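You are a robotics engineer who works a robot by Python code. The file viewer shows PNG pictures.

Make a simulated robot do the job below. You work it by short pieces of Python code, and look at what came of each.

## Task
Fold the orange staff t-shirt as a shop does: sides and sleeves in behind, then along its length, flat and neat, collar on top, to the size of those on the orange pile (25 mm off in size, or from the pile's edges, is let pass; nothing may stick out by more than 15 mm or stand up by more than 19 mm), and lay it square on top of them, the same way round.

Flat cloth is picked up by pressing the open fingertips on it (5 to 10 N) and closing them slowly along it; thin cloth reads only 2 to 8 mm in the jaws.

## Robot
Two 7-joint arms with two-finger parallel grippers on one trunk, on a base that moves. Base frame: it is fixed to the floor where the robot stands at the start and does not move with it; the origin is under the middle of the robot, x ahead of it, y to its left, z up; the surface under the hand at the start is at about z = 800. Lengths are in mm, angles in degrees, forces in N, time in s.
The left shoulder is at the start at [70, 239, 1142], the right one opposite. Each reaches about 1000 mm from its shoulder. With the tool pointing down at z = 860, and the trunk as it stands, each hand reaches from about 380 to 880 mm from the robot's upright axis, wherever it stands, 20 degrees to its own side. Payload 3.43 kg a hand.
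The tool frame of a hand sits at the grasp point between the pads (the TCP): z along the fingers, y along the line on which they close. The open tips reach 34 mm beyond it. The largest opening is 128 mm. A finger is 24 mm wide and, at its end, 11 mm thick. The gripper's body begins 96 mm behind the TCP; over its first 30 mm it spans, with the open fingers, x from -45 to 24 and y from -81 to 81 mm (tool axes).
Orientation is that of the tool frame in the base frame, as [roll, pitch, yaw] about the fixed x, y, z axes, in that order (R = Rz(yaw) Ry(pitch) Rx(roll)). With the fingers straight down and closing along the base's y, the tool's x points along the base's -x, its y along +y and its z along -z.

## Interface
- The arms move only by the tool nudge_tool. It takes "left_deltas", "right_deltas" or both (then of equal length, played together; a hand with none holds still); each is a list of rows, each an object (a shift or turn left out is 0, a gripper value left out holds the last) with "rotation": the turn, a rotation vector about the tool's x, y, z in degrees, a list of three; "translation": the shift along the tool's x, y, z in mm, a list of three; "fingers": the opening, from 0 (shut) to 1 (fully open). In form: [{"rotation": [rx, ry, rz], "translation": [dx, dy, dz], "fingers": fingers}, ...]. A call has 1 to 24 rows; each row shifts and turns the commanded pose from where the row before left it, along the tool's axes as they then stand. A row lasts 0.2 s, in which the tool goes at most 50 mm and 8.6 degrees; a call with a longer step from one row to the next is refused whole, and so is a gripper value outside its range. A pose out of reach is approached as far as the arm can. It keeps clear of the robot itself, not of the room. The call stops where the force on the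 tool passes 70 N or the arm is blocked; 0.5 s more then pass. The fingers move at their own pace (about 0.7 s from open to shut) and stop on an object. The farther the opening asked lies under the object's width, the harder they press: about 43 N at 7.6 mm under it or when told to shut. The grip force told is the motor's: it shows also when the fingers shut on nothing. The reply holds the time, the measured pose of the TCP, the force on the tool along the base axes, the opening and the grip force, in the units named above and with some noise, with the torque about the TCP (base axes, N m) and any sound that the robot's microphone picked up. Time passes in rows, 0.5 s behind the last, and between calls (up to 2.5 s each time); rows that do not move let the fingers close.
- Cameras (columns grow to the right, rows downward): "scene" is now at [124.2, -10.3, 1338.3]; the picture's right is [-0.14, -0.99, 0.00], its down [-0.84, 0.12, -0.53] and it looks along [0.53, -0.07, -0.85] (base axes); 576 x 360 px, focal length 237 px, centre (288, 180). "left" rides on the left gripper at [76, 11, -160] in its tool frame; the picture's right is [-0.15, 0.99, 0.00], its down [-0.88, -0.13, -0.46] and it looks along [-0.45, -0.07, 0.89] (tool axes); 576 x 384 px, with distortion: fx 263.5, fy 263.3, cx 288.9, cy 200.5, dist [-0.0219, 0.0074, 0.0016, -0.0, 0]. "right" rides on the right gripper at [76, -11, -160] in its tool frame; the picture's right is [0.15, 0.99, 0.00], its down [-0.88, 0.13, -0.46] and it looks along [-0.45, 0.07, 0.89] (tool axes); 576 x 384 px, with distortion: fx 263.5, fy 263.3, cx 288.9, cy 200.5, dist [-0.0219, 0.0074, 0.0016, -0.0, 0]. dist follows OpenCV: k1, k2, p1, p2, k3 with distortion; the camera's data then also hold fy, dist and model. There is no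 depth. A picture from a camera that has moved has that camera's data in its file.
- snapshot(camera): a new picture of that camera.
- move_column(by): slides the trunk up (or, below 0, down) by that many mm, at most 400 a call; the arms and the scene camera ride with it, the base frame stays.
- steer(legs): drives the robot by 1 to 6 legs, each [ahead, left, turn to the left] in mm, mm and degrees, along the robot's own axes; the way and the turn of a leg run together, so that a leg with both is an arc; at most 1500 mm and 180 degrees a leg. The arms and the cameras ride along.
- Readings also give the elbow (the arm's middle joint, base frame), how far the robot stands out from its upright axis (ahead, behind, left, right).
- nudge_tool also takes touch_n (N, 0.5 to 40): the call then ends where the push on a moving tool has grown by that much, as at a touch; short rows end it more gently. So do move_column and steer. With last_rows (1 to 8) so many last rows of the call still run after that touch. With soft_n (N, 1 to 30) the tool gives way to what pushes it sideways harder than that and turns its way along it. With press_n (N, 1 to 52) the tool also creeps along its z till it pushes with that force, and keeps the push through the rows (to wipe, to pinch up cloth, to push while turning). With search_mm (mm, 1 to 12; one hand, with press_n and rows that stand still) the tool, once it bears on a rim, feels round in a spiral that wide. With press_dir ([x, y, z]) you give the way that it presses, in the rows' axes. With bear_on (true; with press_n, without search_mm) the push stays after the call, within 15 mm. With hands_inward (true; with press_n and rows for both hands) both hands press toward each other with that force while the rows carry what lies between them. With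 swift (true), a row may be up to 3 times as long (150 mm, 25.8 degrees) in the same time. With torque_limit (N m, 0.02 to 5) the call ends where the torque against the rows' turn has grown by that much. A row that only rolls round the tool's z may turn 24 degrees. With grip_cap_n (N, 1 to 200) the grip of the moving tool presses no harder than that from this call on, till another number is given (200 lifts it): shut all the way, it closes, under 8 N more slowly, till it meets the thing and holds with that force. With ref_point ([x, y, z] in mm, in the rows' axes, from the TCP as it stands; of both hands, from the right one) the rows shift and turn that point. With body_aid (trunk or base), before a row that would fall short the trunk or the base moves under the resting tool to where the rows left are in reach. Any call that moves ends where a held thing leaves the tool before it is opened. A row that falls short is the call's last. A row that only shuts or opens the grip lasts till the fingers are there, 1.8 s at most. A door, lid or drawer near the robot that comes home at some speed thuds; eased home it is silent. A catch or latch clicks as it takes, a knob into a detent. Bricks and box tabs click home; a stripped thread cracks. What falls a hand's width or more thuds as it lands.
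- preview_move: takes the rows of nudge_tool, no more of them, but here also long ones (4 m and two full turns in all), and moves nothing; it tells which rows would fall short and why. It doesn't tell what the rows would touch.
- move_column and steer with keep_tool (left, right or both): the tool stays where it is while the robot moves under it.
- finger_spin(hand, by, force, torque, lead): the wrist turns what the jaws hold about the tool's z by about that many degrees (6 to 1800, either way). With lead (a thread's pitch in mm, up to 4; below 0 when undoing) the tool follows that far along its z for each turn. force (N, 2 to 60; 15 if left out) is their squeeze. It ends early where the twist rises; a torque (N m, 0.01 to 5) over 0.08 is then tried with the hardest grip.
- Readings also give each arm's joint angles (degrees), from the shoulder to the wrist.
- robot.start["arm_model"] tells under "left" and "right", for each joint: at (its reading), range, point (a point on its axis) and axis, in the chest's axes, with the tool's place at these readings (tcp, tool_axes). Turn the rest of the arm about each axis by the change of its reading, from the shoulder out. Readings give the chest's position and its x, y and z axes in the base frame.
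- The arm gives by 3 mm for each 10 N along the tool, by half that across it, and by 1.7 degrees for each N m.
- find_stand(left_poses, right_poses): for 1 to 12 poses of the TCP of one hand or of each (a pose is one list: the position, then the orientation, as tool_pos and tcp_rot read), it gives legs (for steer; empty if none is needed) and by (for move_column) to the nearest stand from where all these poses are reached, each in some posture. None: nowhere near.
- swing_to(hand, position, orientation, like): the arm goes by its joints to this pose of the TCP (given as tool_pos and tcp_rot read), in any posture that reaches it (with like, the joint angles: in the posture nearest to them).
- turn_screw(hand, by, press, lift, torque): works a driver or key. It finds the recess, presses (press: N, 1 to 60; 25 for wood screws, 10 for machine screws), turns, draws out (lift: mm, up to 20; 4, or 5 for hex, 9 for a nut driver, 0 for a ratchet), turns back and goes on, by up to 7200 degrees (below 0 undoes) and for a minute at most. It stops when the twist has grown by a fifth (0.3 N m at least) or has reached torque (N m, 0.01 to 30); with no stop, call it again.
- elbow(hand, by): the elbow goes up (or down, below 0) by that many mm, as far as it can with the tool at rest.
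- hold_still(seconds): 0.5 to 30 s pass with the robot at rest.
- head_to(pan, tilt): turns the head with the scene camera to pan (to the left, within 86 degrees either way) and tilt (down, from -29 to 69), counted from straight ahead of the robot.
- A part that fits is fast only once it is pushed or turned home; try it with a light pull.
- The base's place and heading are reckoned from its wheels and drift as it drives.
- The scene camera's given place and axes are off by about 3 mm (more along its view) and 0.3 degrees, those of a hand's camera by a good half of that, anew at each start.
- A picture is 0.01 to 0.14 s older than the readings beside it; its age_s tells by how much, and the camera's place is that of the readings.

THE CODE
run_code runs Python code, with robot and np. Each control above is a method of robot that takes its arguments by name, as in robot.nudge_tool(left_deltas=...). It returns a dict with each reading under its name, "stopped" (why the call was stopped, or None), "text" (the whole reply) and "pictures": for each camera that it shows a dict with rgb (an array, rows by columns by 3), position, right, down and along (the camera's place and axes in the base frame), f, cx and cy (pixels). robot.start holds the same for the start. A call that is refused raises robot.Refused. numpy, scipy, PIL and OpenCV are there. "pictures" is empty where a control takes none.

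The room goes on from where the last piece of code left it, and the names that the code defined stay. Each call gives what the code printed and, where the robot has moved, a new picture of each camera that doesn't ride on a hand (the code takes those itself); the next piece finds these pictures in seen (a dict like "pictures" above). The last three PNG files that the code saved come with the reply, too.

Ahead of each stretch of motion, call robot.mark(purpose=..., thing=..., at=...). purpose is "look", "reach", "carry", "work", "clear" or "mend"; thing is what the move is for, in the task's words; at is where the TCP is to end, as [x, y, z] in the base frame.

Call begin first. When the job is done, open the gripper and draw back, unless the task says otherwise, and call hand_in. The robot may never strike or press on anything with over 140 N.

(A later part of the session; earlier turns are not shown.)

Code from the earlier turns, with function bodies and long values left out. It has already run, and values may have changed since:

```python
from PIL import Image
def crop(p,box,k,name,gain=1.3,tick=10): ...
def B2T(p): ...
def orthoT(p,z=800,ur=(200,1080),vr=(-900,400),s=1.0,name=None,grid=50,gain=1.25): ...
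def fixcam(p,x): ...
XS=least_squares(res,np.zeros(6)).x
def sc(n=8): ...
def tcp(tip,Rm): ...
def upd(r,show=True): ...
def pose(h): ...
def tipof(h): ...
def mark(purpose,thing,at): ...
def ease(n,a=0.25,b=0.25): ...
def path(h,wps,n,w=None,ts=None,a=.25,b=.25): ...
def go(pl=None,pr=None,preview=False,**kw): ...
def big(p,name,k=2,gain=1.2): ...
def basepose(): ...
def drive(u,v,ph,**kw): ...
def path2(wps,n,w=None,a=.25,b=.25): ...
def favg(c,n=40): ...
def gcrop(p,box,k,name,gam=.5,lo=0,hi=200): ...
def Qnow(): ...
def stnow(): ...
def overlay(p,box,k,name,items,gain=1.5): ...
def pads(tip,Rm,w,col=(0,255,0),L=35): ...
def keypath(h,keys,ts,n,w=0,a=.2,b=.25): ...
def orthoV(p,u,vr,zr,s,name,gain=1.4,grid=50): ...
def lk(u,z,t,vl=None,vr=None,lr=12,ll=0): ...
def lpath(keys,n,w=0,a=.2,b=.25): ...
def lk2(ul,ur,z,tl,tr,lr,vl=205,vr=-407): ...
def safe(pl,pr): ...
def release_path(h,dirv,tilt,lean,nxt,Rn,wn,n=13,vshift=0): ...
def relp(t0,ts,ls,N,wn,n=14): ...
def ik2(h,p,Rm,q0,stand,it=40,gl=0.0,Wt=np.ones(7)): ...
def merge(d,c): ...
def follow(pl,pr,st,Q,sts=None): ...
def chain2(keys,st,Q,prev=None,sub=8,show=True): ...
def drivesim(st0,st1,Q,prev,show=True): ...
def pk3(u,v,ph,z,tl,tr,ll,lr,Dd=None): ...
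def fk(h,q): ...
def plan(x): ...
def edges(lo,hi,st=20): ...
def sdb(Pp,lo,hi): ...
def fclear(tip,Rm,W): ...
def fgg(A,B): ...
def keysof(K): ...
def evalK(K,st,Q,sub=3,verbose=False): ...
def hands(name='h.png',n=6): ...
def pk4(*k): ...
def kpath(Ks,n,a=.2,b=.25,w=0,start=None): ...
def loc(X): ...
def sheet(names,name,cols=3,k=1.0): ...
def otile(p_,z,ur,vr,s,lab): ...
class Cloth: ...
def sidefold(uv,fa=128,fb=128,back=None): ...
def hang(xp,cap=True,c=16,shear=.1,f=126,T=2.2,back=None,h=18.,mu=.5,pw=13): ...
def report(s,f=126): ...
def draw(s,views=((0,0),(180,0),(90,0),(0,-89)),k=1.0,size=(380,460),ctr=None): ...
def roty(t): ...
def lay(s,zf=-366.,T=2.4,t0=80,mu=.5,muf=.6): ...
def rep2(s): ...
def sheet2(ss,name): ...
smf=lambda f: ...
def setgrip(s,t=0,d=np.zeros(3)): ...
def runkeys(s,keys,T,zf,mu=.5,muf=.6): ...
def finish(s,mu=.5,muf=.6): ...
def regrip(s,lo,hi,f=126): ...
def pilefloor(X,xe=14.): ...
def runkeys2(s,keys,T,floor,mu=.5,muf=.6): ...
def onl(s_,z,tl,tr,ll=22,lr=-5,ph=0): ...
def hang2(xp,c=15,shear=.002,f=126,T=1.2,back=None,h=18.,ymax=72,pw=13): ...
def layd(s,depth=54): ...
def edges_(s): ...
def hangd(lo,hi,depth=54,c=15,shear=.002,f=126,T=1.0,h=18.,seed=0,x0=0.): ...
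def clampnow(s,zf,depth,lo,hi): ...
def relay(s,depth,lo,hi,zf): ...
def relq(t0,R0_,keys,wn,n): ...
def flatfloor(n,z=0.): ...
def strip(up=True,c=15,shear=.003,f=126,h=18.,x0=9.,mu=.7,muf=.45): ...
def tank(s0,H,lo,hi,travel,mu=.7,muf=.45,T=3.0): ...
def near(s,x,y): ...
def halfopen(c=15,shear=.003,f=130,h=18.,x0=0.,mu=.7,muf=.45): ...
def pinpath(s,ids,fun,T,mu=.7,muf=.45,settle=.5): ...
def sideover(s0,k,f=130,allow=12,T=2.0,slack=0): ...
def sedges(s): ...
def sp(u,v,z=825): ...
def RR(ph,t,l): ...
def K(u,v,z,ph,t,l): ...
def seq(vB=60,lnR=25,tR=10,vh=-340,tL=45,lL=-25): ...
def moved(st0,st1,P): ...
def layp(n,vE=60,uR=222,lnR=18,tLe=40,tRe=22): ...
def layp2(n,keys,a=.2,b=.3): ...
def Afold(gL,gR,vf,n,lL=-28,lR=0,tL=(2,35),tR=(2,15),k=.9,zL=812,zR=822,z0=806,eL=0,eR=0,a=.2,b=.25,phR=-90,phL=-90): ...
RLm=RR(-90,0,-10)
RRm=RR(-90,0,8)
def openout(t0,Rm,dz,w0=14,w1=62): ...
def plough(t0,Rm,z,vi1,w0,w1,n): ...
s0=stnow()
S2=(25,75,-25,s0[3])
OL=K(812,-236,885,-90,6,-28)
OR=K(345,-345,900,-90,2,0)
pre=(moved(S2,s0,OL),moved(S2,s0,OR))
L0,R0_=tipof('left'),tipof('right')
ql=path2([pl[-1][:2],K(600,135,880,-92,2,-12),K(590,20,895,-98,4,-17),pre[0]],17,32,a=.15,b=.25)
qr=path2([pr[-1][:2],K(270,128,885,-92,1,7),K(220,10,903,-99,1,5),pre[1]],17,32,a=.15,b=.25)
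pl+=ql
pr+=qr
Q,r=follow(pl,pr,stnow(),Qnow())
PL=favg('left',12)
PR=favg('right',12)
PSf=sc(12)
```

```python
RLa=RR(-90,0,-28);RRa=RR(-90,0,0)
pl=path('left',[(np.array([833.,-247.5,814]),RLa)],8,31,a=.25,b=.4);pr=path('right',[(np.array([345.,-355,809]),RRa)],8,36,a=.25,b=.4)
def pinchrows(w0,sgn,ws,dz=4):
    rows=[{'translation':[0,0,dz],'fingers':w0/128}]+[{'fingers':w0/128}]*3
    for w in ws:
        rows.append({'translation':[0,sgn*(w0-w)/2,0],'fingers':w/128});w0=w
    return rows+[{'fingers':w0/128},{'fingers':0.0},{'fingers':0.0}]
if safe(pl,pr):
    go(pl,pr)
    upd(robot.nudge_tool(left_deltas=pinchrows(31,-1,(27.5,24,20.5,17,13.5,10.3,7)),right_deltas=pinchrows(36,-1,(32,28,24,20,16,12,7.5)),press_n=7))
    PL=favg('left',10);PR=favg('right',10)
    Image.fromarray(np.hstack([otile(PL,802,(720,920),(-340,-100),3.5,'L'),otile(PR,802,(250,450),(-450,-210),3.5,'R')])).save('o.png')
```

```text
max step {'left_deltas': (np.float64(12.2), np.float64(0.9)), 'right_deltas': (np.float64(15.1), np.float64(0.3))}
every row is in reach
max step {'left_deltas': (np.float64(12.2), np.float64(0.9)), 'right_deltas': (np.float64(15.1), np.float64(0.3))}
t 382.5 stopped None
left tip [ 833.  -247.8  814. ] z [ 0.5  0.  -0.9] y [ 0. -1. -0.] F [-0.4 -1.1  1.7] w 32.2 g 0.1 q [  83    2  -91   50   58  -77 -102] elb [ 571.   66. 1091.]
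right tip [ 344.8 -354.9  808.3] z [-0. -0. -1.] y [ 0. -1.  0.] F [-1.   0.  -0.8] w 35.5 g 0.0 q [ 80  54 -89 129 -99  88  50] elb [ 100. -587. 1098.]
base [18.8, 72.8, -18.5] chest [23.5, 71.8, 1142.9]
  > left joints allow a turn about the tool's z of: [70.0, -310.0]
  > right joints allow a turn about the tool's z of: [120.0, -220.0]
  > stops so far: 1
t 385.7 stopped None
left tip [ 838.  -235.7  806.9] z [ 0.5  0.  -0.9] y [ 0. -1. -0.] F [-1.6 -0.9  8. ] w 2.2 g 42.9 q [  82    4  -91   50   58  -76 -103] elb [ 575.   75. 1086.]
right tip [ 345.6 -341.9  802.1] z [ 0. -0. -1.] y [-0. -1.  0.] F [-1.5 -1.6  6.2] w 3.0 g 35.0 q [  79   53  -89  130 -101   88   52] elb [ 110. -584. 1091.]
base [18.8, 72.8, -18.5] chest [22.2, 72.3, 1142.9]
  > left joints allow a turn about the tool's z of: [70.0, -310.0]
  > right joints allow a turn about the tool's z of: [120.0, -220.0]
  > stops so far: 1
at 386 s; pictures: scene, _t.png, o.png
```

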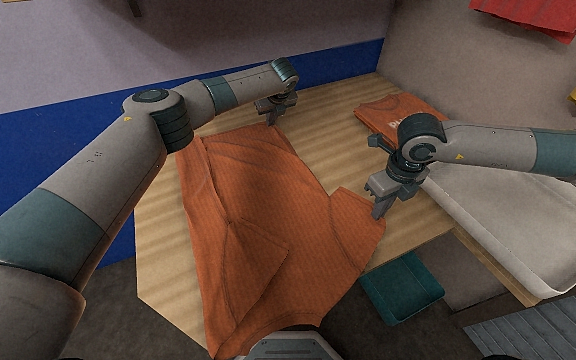

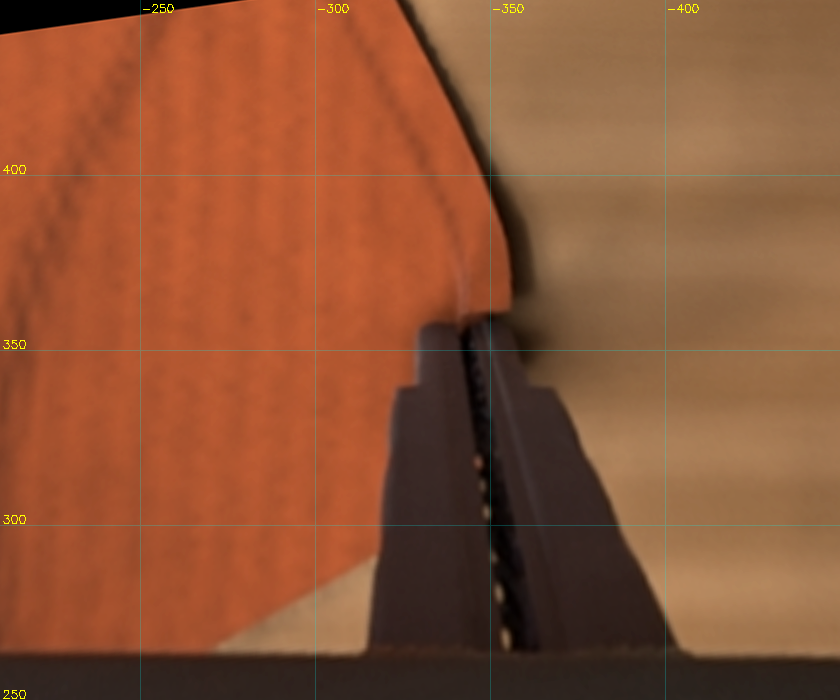

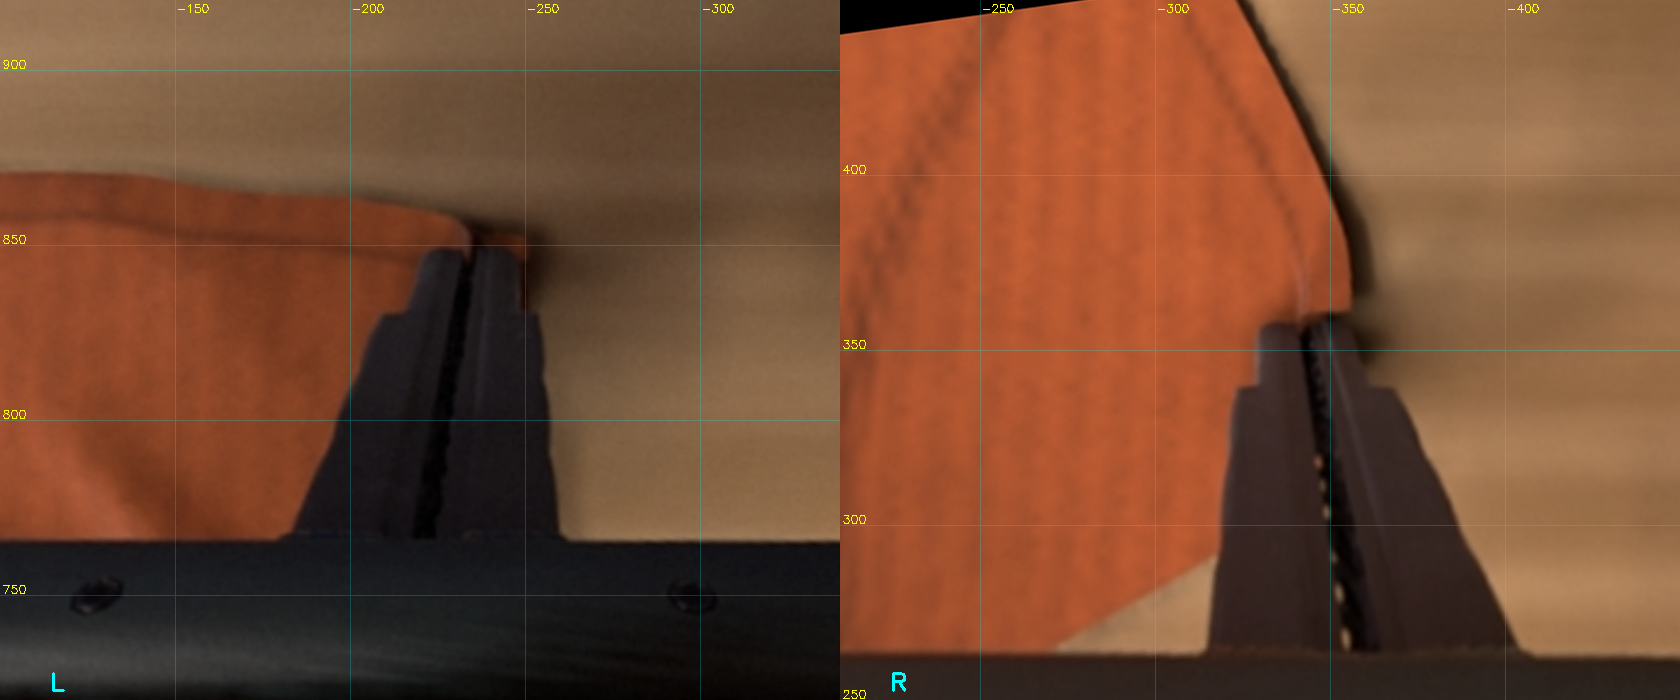

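```python
def Afold2(n,k=.9):
    L0,R0_=tipof('left'),tipof('right');s=np.clip(ease(n,.2,.3),0,1);pl=[];pr=[]
    for s_ in s:
        t=np.pi*s_;c=(1-np.cos(t))/2
        for g,out,r,du,ze,l,tt,e in((L0,pl,72.5,6.5,824,(-28,-24),30,-4),(R0_,pr,200.5,17,832,(0,4),18,-8)):
            out.append(K(g[0]+du*c,g[1]+(2*r+e)*c,g[2]+1+(ze-g[2]-1)*s_+k*r*np.sin(t),-90,tt*s_**1.3,l[0]+(l[1]-l[0])*s_)+(0,))
    return pl,pr
pl,pr=Afold2(24)
print(np.round([p[0] for p in pl[::3]]),np.round([p[0] for p in pr[::3]]))
Q,r=follow(pl,pr,stnow(),Qnow());print(r)
if r['err']<6 and min(list(r['cL'].values())+[99])>20 and safe(pl,pr):
    mark('work','right side of the orange staff t-shirt',tcp(*pr[-1][:2]))
    go(pl,pr)
    PL=favg('left',10);PR=favg('right',10);PSf=sc(12)
    orthoT(PSf,808,(150,950),(-380,250),1.4,'s.png')
    Image.fromarray(np.hstack([otile(PL,808,(620,920),(-260,140),2.4,'L'),otile(PR,808,(170,470),(-220,180),2.4,'R')])).save('o.png')
```

```text
[[ 838. -236.  811.]
 [ 838. -231.  833.]
 [ 839. -212.  861.]
 [ 840. -183.  878.]
 [ 842. -149.  881.]
 [ 843. -119.  869.]
 [ 844. -100.  847.]
 [ 845.  -95.  830.]] [[ 346. -342.  811.]
 [ 346. -329.  870.]
 [ 348. -276.  945.]
 [ 352. -194.  990.]
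 [ 356. -101.  995.]
 [ 360.  -18.  961.]
 [ 362.   36.  898.]
 [ 363.   50.  848.]]
{'err': 0, 'L': [73, 40, -80, 88, 60, -55, -95], 'eL': [603, 340, 1049], 'cL': {}, 'R': [94, -18, -102, 109, -83, 93, 102], 'eR': [418, -192, 1168], 'cR': {}, 'gg': 258, 'ad': 160}
max step {'left_deltas': (np.float64(12.2), np.float64(1.9)), 'right_deltas': (np.float64(32.1), np.float64(1.1))}
every row is in reach
max step {'left_deltas': (np.float64(12.2), np.float64(1.9)), 'right_deltas': (np.float64(32.1), np.float64(1.1))}
t 391.9 stopped None
left tip [844.6 -93.6 821.5] z [ 0.4 -0.5 -0.8] y [-0.  -0.9  0.5] F [0.5 0.  1.7] w 2.2 g 43.4 q [ 73  39 -79  89  58 -56 -95] elb [ 602.  342. 1048.]
right tip [362.2  51.8 829.7] z [-0.1 -0.3 -0.9] y [ 0.  -0.9  0.3] F [-1.2  0.  -1.1] w 2.6 g 34.8 q [  94  -18 -102  110  -83   93  103] elb [ 419. -193. 1166.]
base [18.8, 72.8, -18.5] chest [24.3, 75.5, 1144.4]
  > left joints allow a turn about the tool's z of: [110.0, -300.0]
  > right joints allow a turn about the tool's z of: [70.0, -270.0]
  > stops so far: 1
at 392 s; pictures: scene, s.png, _t.png, o.png
```

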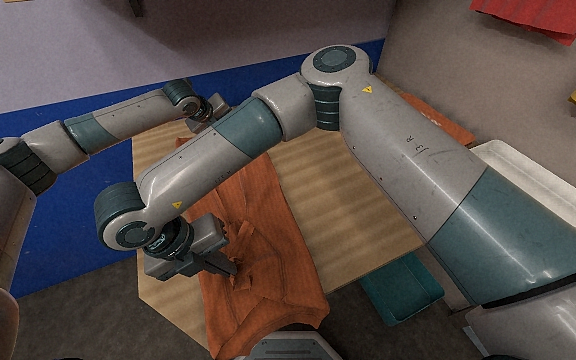

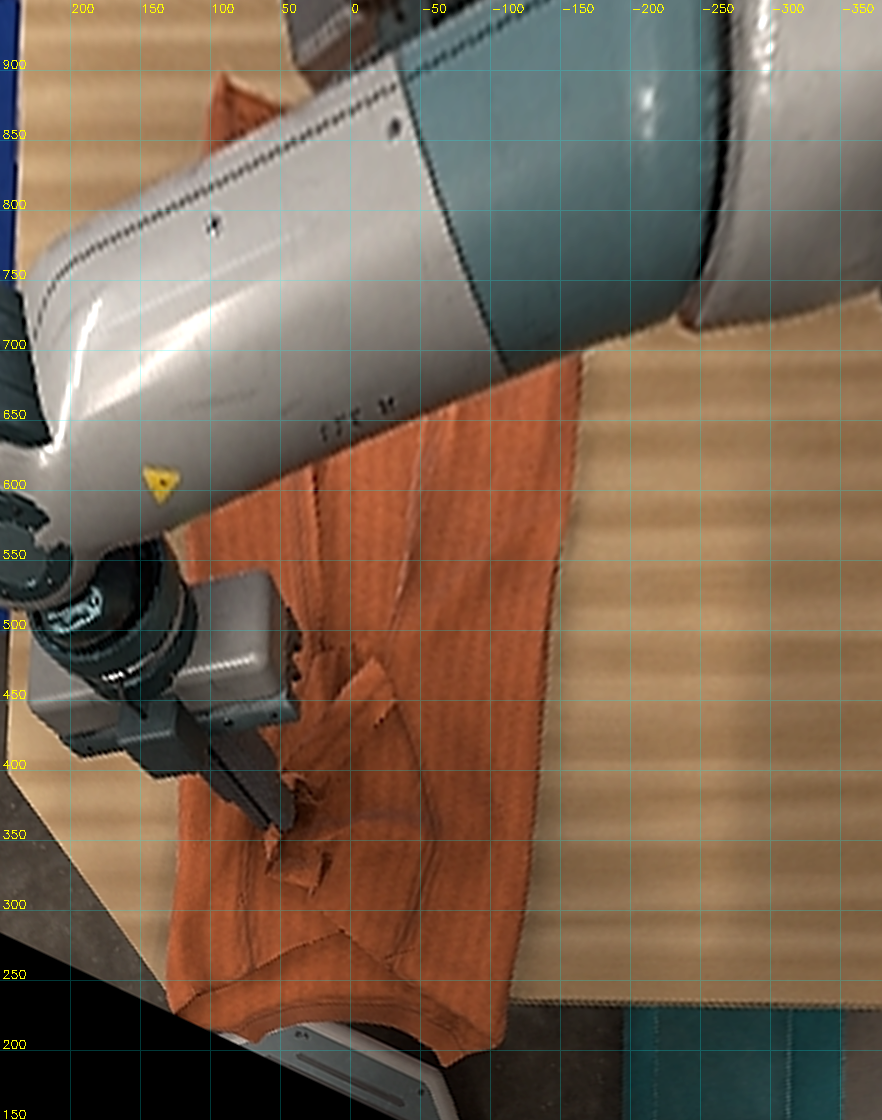

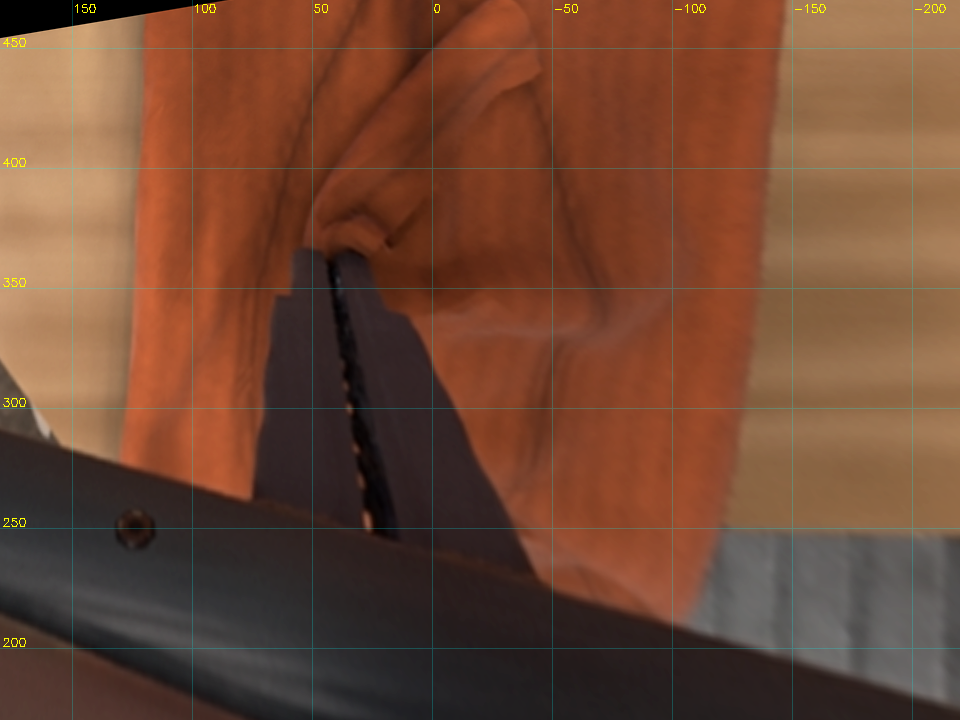

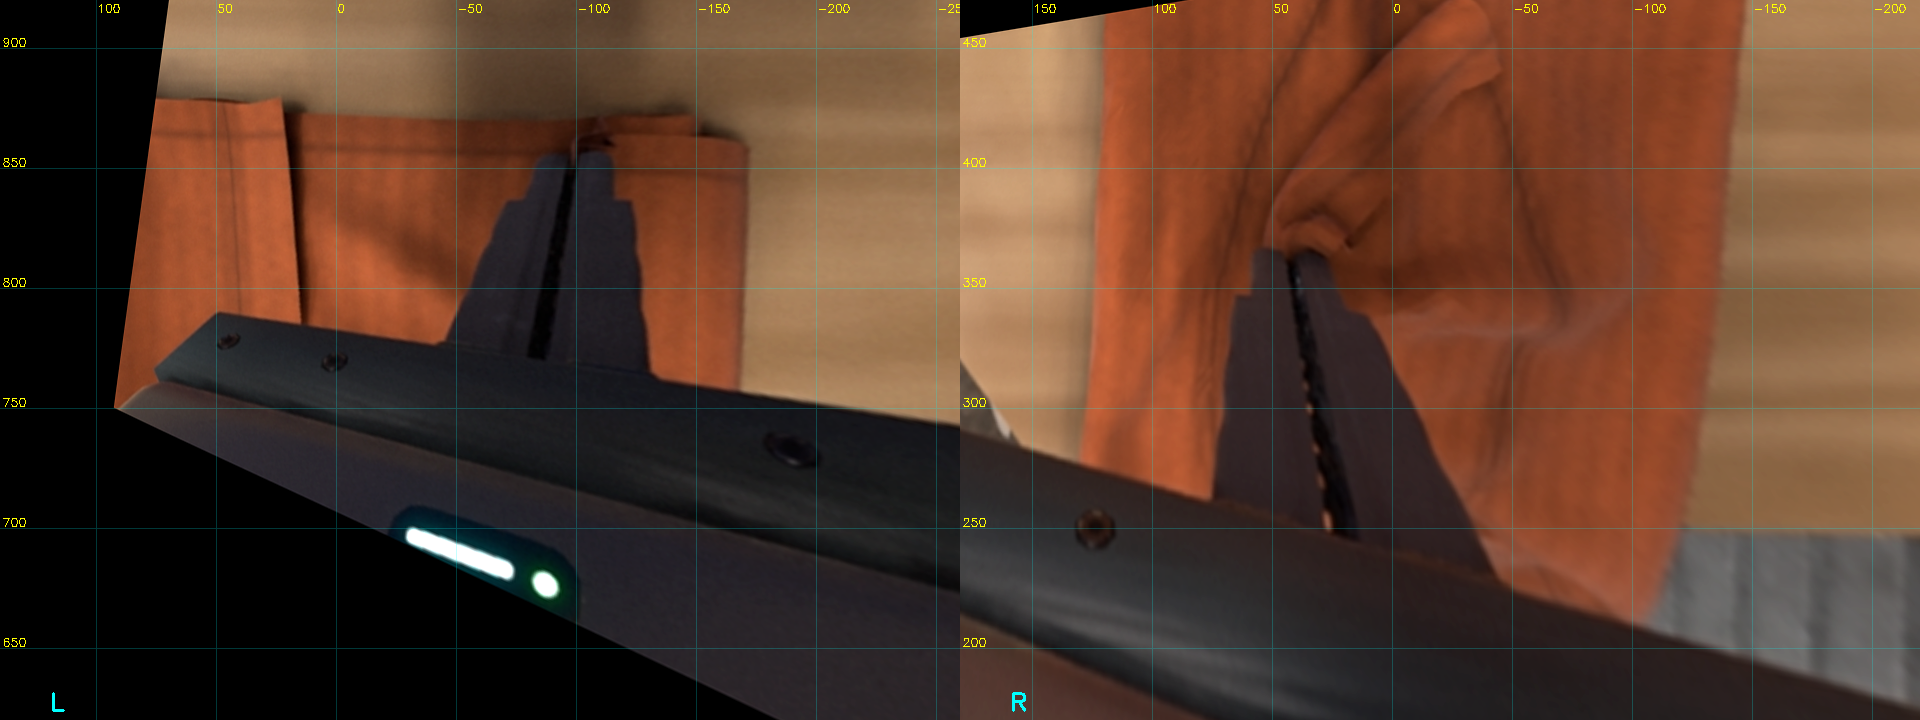

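```python
TL=K(852,-66,822,-90,38,-24);TR=K(353,50,828,-90,26,4)
pl=path('left',[TL],6,0);pr=path('right',[TR],6,0)
Q,r=follow(pl,pr,stnow(),Qnow());print(r)
if r['err']<8 and safe(pl,pr):
    go(pl,pr)
    PL=favg('left',10);PR=favg('right',16);PSf=fixcam(favg('scene',20),XS)
    orthoT(PSf,810,(170,750),(-250,200),2,'s.png')
    Image.fromarray(np.hstack([otile(PL,810,(680,920),(-230,140),2.4,'L'),otile(PR,810,(240,480),(-200,170),2.4,'R')])).save('o.png')
    gcrop(PR,(200,0,480,220),5,'c.png',.8,10,170)
```

```text
{'err': 5, 'L': [69, 45, -76, 90, 62, -46, -98], 'eL': [587, 386, 1035], 'cL': {}, 'R': [92, -23, -103, 106, -81, 100, 104], 'eR': [419, -159, 1155], 'cR': {}, 'gg': 259, 'ad': 148}
max step {'left_deltas': (np.float64(6.5), np.float64(1.6)), 'right_deltas': (np.float64(2.1), np.float64(1.7))}
every row is in reach
max step {'left_deltas': (np.float64(6.5), np.float64(1.6)), 'right_deltas': (np.float64(2.1), np.float64(1.7))}
t 393.6 stopped None
left tip [851.8 -67.  822.4] z [ 0.4 -0.6 -0.7] y [-0.  -0.8  0.6] F [0.3 0.3 1.3] w 2.2 g 43.1 q [ 69  45 -76  91  61 -46 -97] elb [ 587.  388. 1034.]
right tip [352.8  49.9 828.4] z [-0.1 -0.4 -0.9] y [-0.  -0.9  0.4] F [-1.1 -0.3 -0.5] w 2.6 g 34.5 q [  95  -24 -104  107  -80   97  105] elb [ 419. -151. 1170.]
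base [18.8, 72.8, -18.5] chest [24.2, 76.2, 1144.4]
  > left joints allow a turn about the tool's z of: [130.0, -300.0]
  > right joints allow a turn about the tool's z of: [60.0, -270.0]
  > stops so far: 1
at 394 s; pictures: scene, _t.png, o.png, c.png
```

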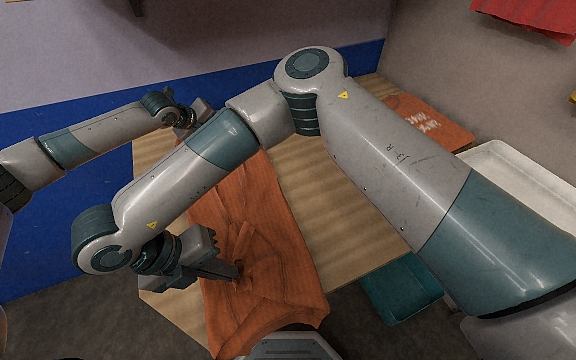

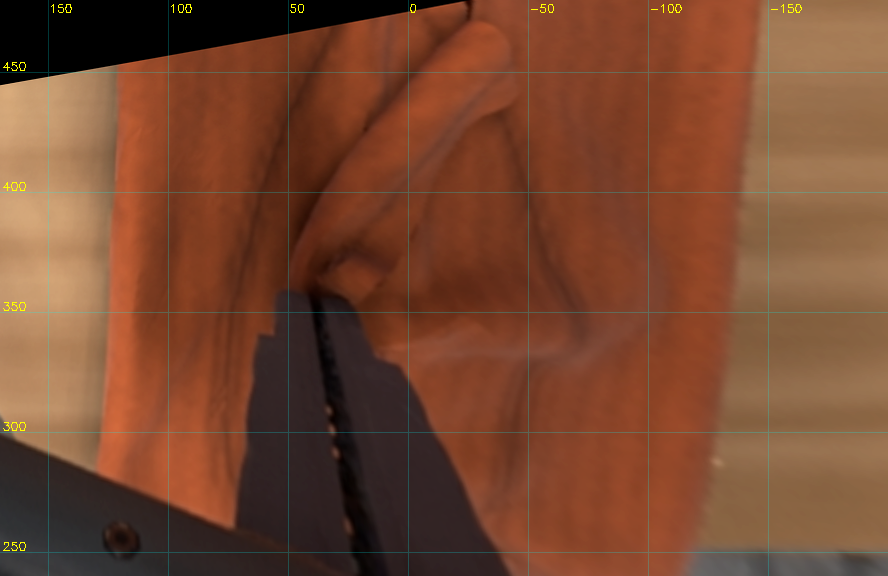

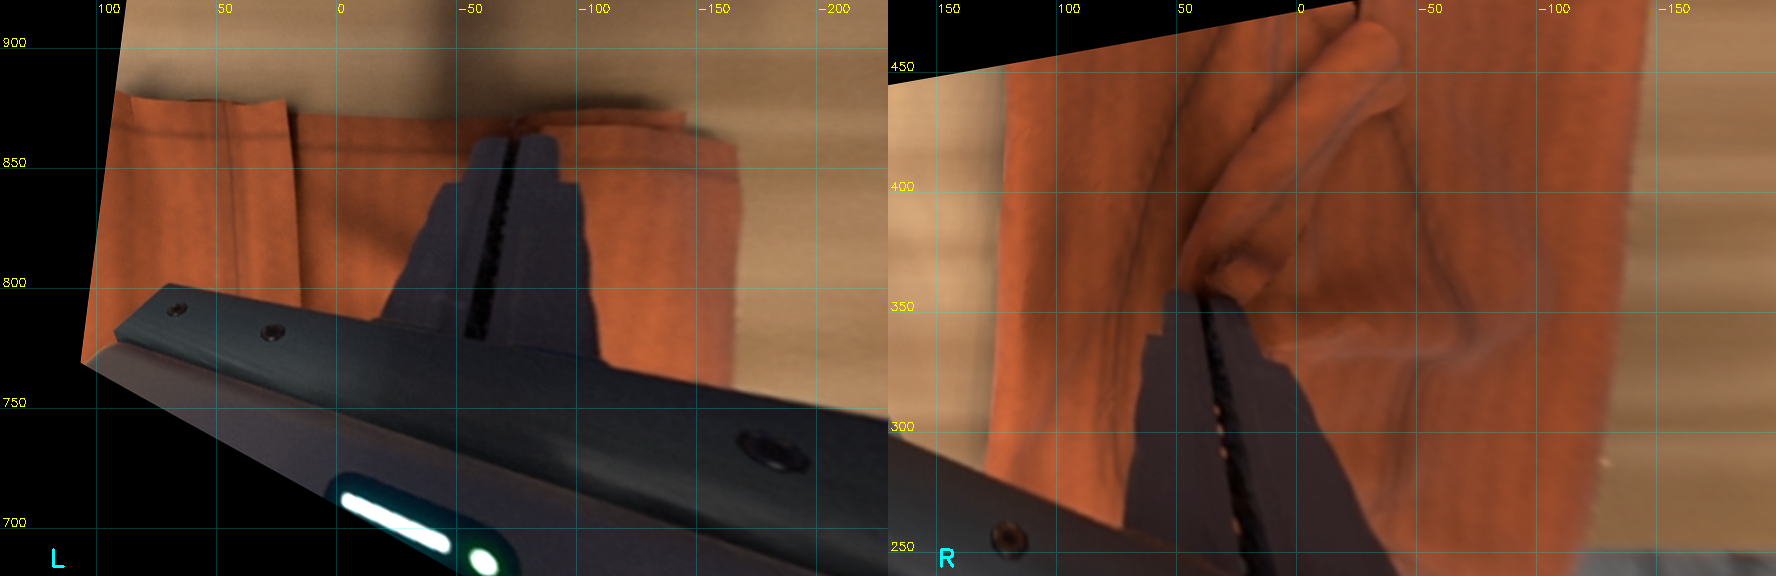

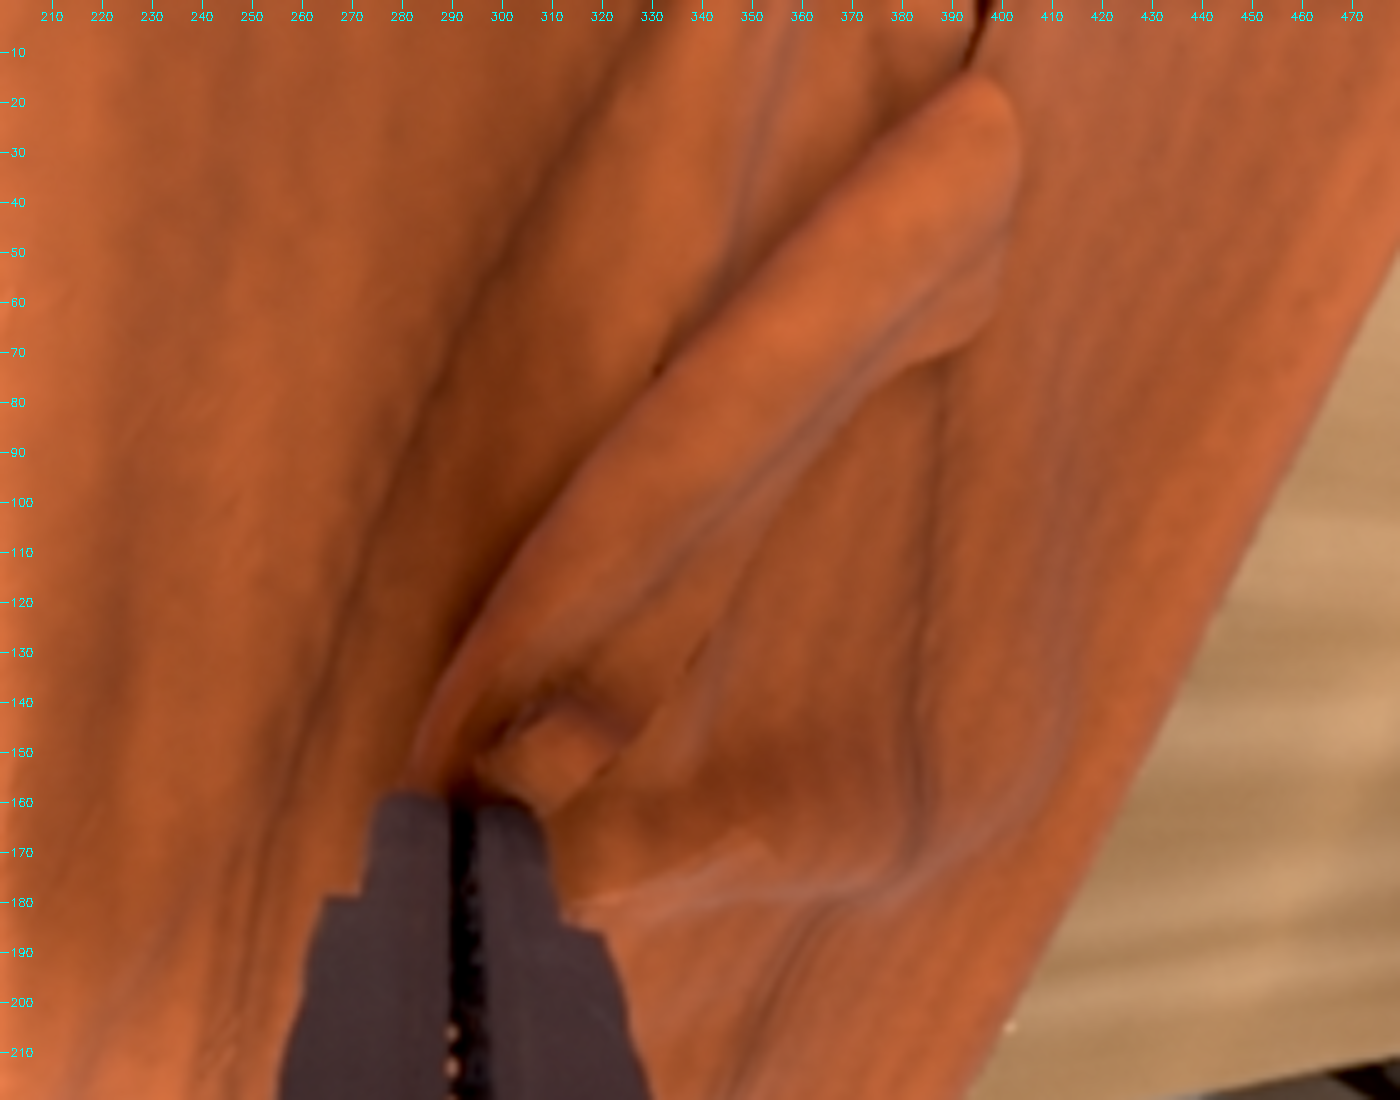

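```python
PL=favg('left',30)
gcrop(PL,(170,110,400,250),7,'c.png',.6,5,150)
orthoT(PSf,810,(170,750),(-250,200),2,'s.png')
print(B2T(PL['position']))
```

```text
[841.8  53.7 992. ]
at 394 s; pictures: c.png, s.png
```

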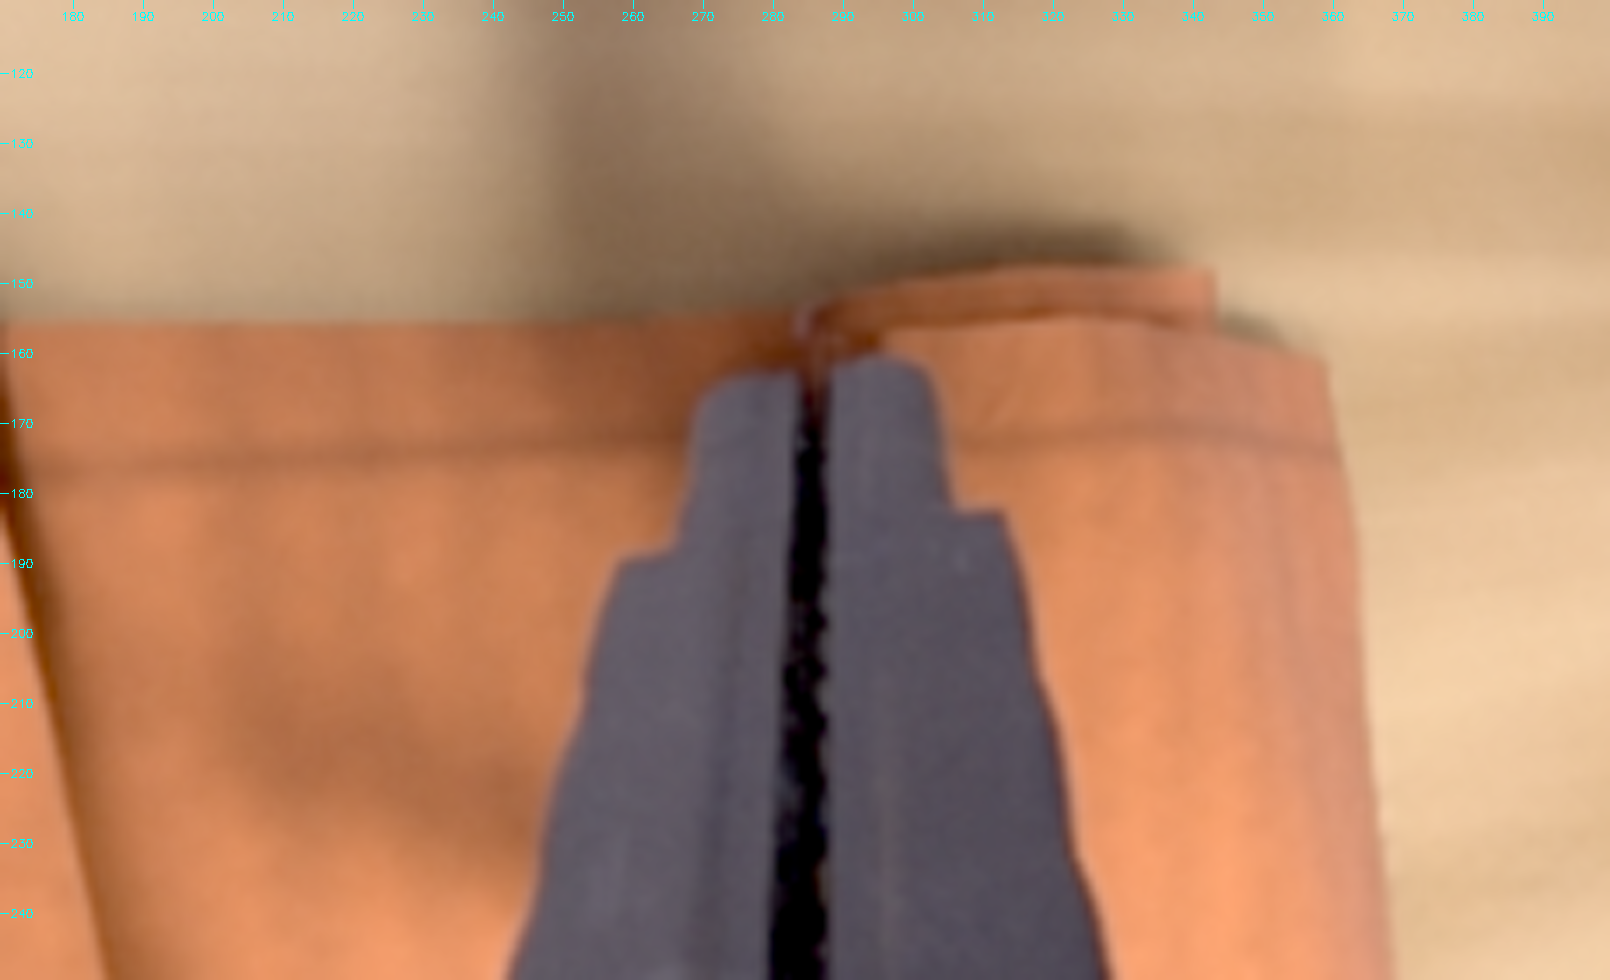

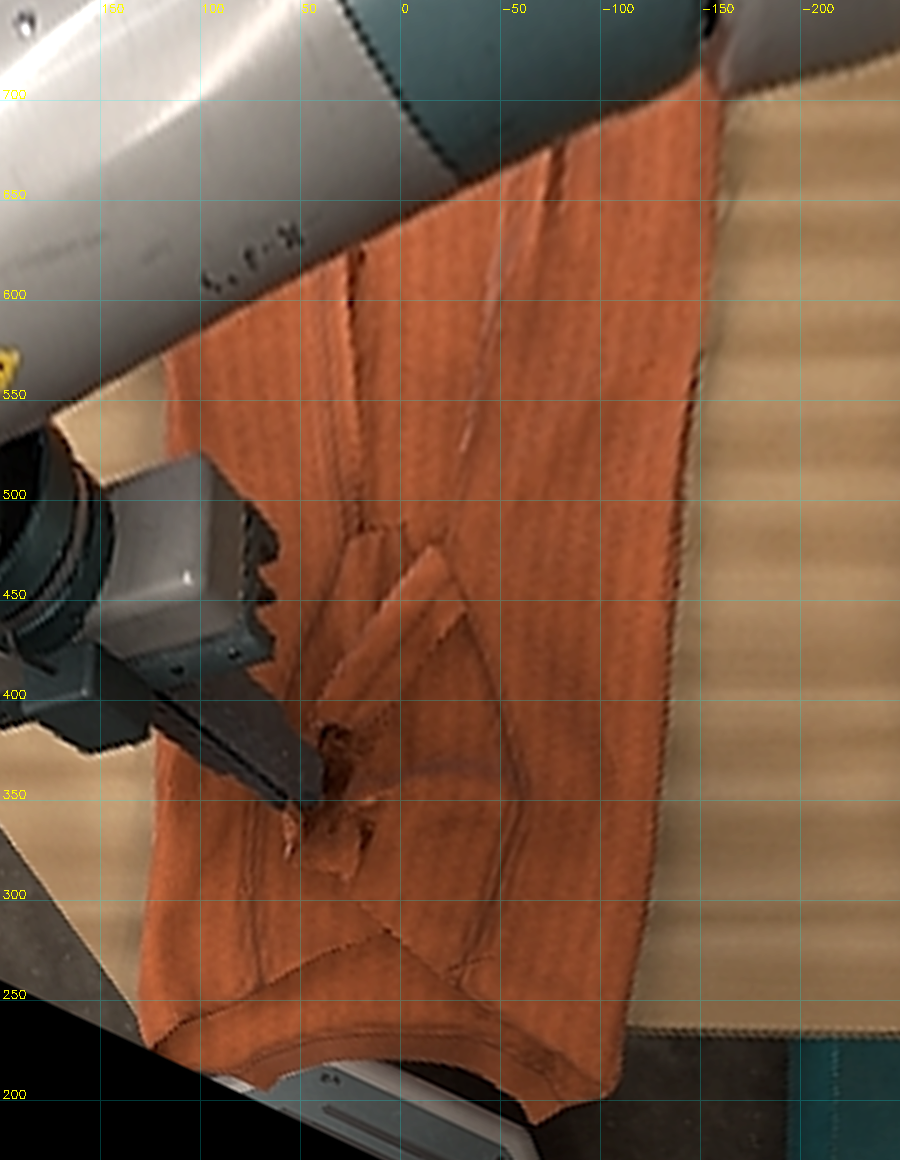

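```python
L0,R0_=tipof('left'),tipof('right');RR0=pose('right')[1]
La=K(852,-47,821,-90,36,-24)
pl=path('left',[La],4,0,a=.3,b=.3);pr=[(R0_,RR0,0)]*4
pl+=[(La[0]+[0,0,4],La[1],18)]*3;pr+=[(R0_+[0,2,1],RR0,20)]*3
pl+=path2([(pl[-1][0],La[1]),K(851,-30,818,-90,18,-24),K(850,-12,817,-90,2,-24),K(846,-4,835,-90,-2,-24),K(840,-4,862,-90,-2,-24)],12,18,a=.25,b=.3)
pr+=path2([(pr[-1][0],RR0),K(356,68,823,-90,8,4),K(360,86,824,-90,-10,4),K(362,96,842,-90,-14,4),K(366,90,872,-90,-14,4)],12,20,a=.25,b=.3)
Q,r=follow(pl,pr,stnow(),Qnow());print(r)
if r['err']<10 and safe(pl,pr):
    go(pl,pr)
    PL=favg('left',16);PR=favg('right',16);PSf=fixcam(favg('scene',20),XS)
    orthoT(PSf,810,(170,900),(-250,200),1.7,'s.png')
    Image.fromarray(np.hstack([otile(PL,810,(650,930),(-230,140),2.4,'L'),otile(PR,810,(220,500),(-200,170),2.4,'R')])).save('o.png')
```

```text
{'err': 6, 'L': [85, 36, -88, 87, 62, -85, -103], 'eL': [618, 306, 1115], 'cL': {}, 'R': [83, -2, -86, 121, -92, 83, 97], 'eR': [394, -311, 1095], 'cR': {}, 'gg': 239, 'ad': 148}
max step {'left_deltas': (np.float64(20.5), np.float64(4.5)), 'right_deltas': (np.float64(20.6), np.float64(4.8))}
every row is in reach
max step {'left_deltas': (np.float64(20.5), np.float64(4.5)), 'right_deltas': (np.float64(20.6), np.float64(4.8))}
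t 397.9 stopped None
left tip [839.9  -4.  862.2] z [ 0.4  0.  -0.9] y [ 0. -1. -0.] F [-1.2 -1.5  1.8] w 18.1 g 0.1 q [  87   36  -89   88   63  -86 -102] elb [ 618.  307. 1120.]
right tip [366.1  89.7 871.6] z [-0.1  0.2 -1. ] y [ 0.  -1.  -0.2] F [-0.1 -0.4 -1.3] w 19.6 g 0.1 q [ 87  -2 -89 121 -90  78  97] elb [ 396. -312. 1121.]
base [18.8, 72.8, -18.5] chest [24.3, 74.9, 1140.3]
  > left joints allow a turn about the tool's z of: [70.0, -310.0]
  > right joints allow a turn about the tool's z of: [70.0, -260.0]
  > stops so far: 1
at 398 s; pictures: scene, s.png, _t.png, o.png
```

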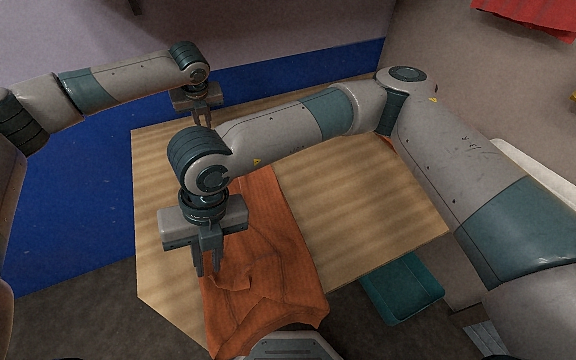

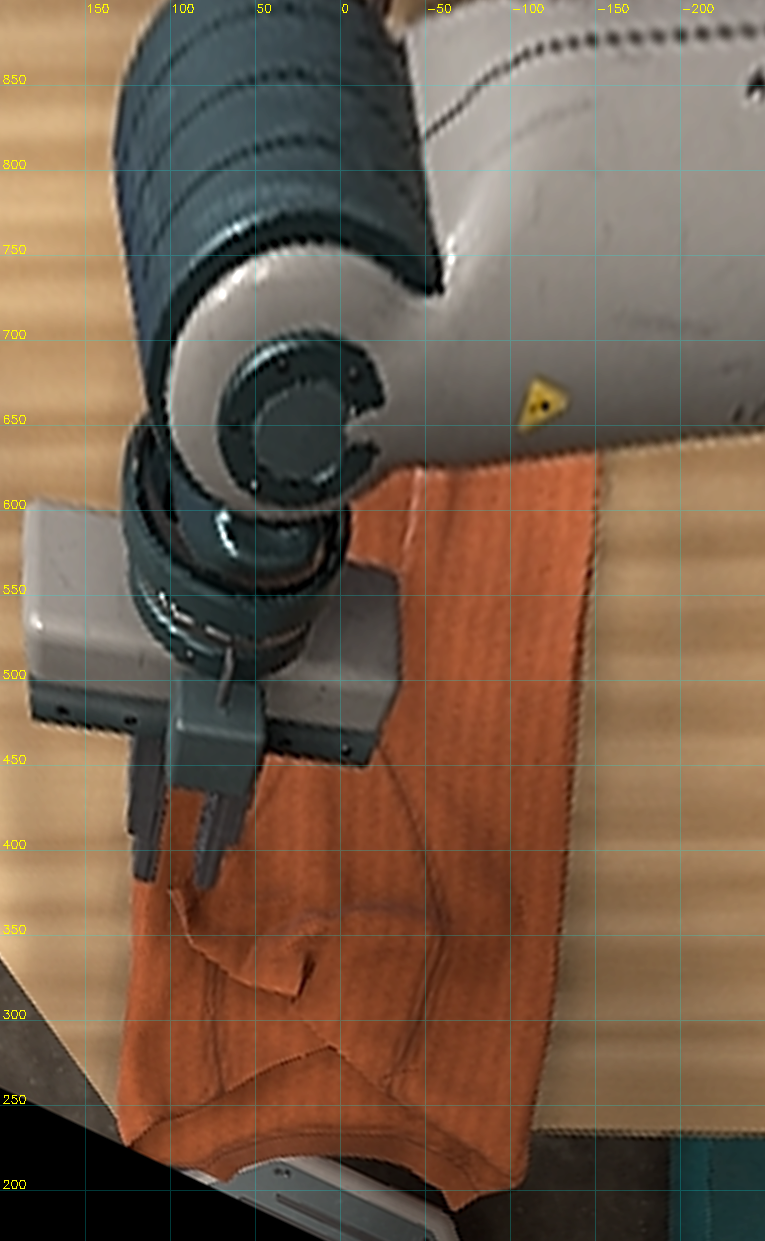

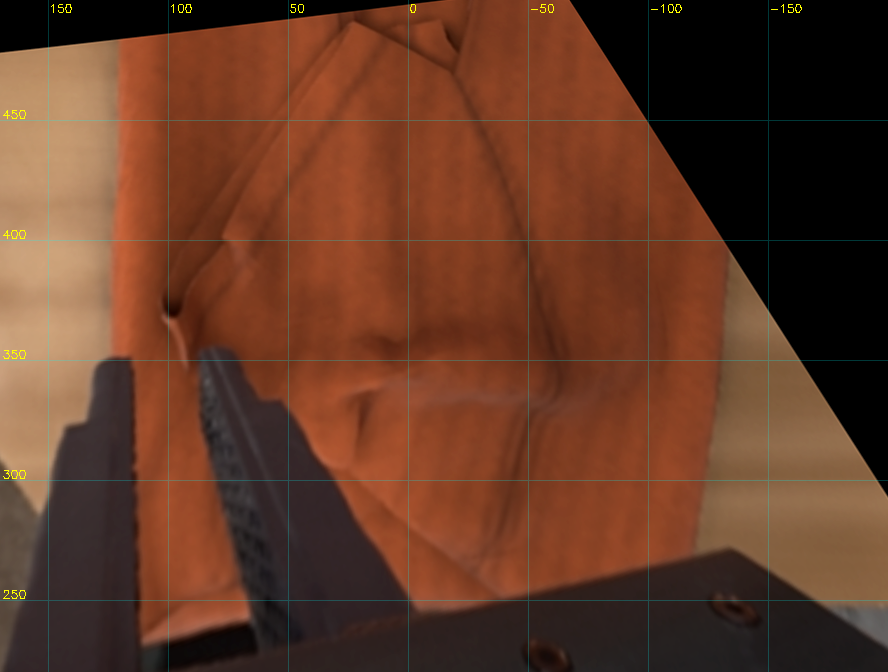

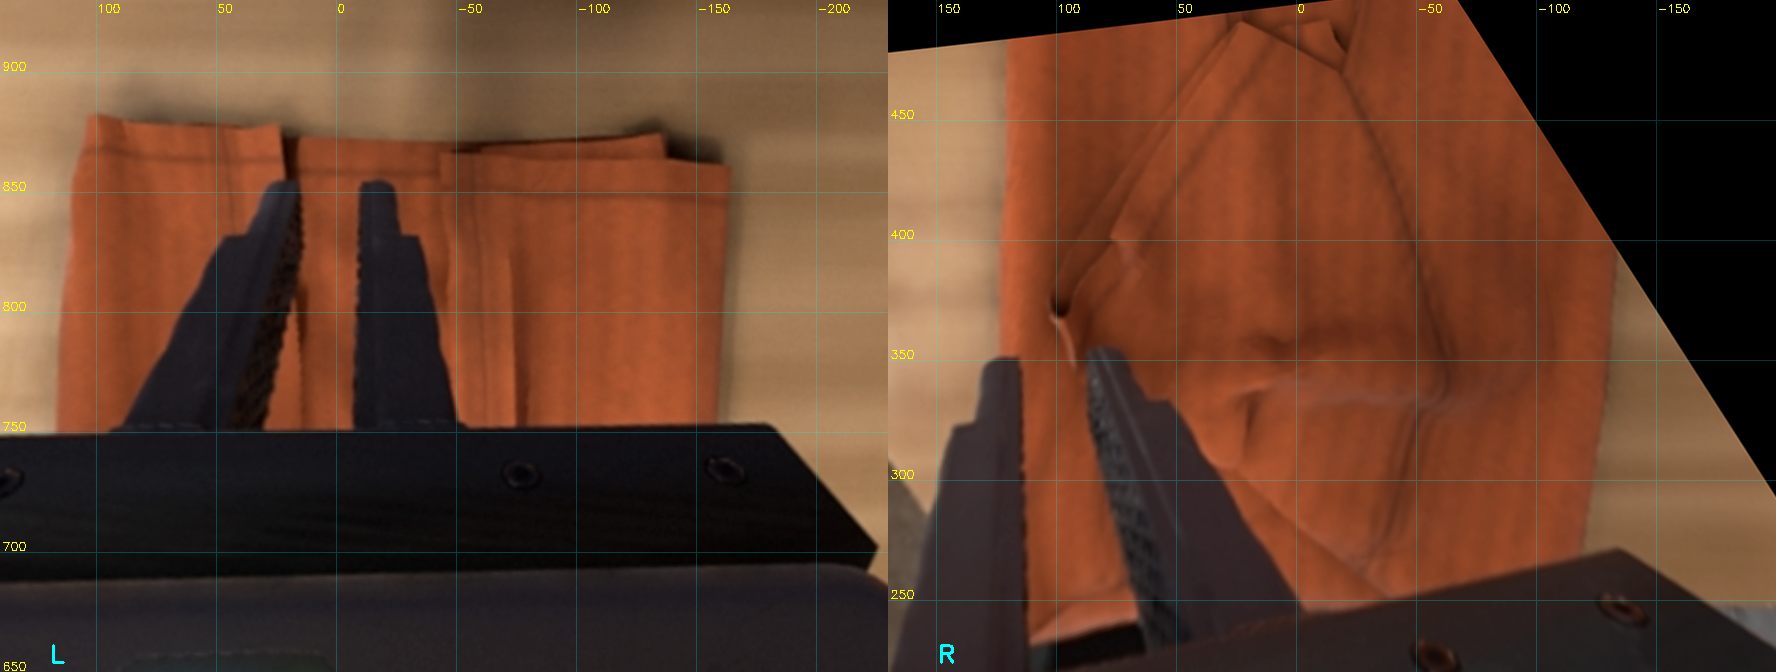

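```python
RLp=RR(-90,-10,-10);RRp=RR(-90,0,5)
def padL(u,v,z,w): return (np.array([u,v,z],float)-w/2*RLp[:,1],RLp)
pl=path('left',[padL(800,-80,845,44),padL(785,-90,822,44),padL(785,-90,812,44)],12,44,a=.25,b=.3)
pr=path('right',[K(322,-50,866,-90,-4,5),(np.array([299.,-103,836]),RRp),(np.array([298.,-105,808.5]),RRp)],12,70,a=.25,b=.3)
pl+=path2([padL(785,-90,812,44),padL(785,-28,812,44)],9,44);pr+=path2([(np.array([298.,-105,808.5]),RRp),(np.array([298.,-152,808.5]),RRp)],9,70)
Q,r=follow(pl,pr,stnow(),Qnow());print(r)
if r['err']<6 and safe(pl,pr):
    mark('work','right side fold of the orange staff t-shirt',tcp(*pr[-1][:2]))
    go(pl,pr)
    PL=favg('left',16);PR=favg('right',16);PSf=fixcam(favg('scene',20),XS)
    orthoT(PSf,810,(170,900),(-250,200),1.7,'s.png')
    Image.fromarray(np.hstack([otile(PL,810,(650,930),(-230,140),2.4,'L'),otile(PR,810,(170,450),(-220,150),2.4,'R')])).save('o.png')
```

```text
{'err': 0, 'L': [84, 30, -90, 80, 73, -93, -106], 'eL': [620, 263, 1101], 'cL': {}, 'R': [87, 26, -100, 139, -95, 85, 89], 'eR': [285, -486, 1115], 'cR': {}, 'gg': 240, 'ad': 257}
max step {'left_deltas': (np.float64(13.8), np.float64(2.5)), 'right_deltas': (np.float64(27.1), np.float64(1.7))}
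every row is in reach
max step {'left_deltas': (np.float64(13.8), np.float64(2.5)), 'right_deltas': (np.float64(27.1), np.float64(1.7))}
t 403.7 stopped None
left tip [785.1  -5.3 815.8] z [ 0.2  0.2 -1. ] y [-0.  -1.  -0.2] F [-1.1 -1.1  1.2] w 44.0 g 0.1 q [  84   30  -90   81   73  -94 -105] elb [ 619.  268. 1104.]
right tip [ 298.  -151.6  808.1] z [-0.1  0.  -1. ] y [-0. -1. -0.] F [-0.9 -0.3 -0.7] w 69.6 g 0.1 q [  87   26 -100  140  -96   84   90] elb [ 285. -485. 1117.]
base [18.8, 72.8, -18.5] chest [24.0, 73.8, 1143.4]
  > left joints allow a turn about the tool's z of: [60.0, -290.0]
  > right joints allow a turn about the tool's z of: [80.0, -260.0]
  > stops so far: 1
at 404 s; pictures: scene, s.png, _t.png, o.png
```

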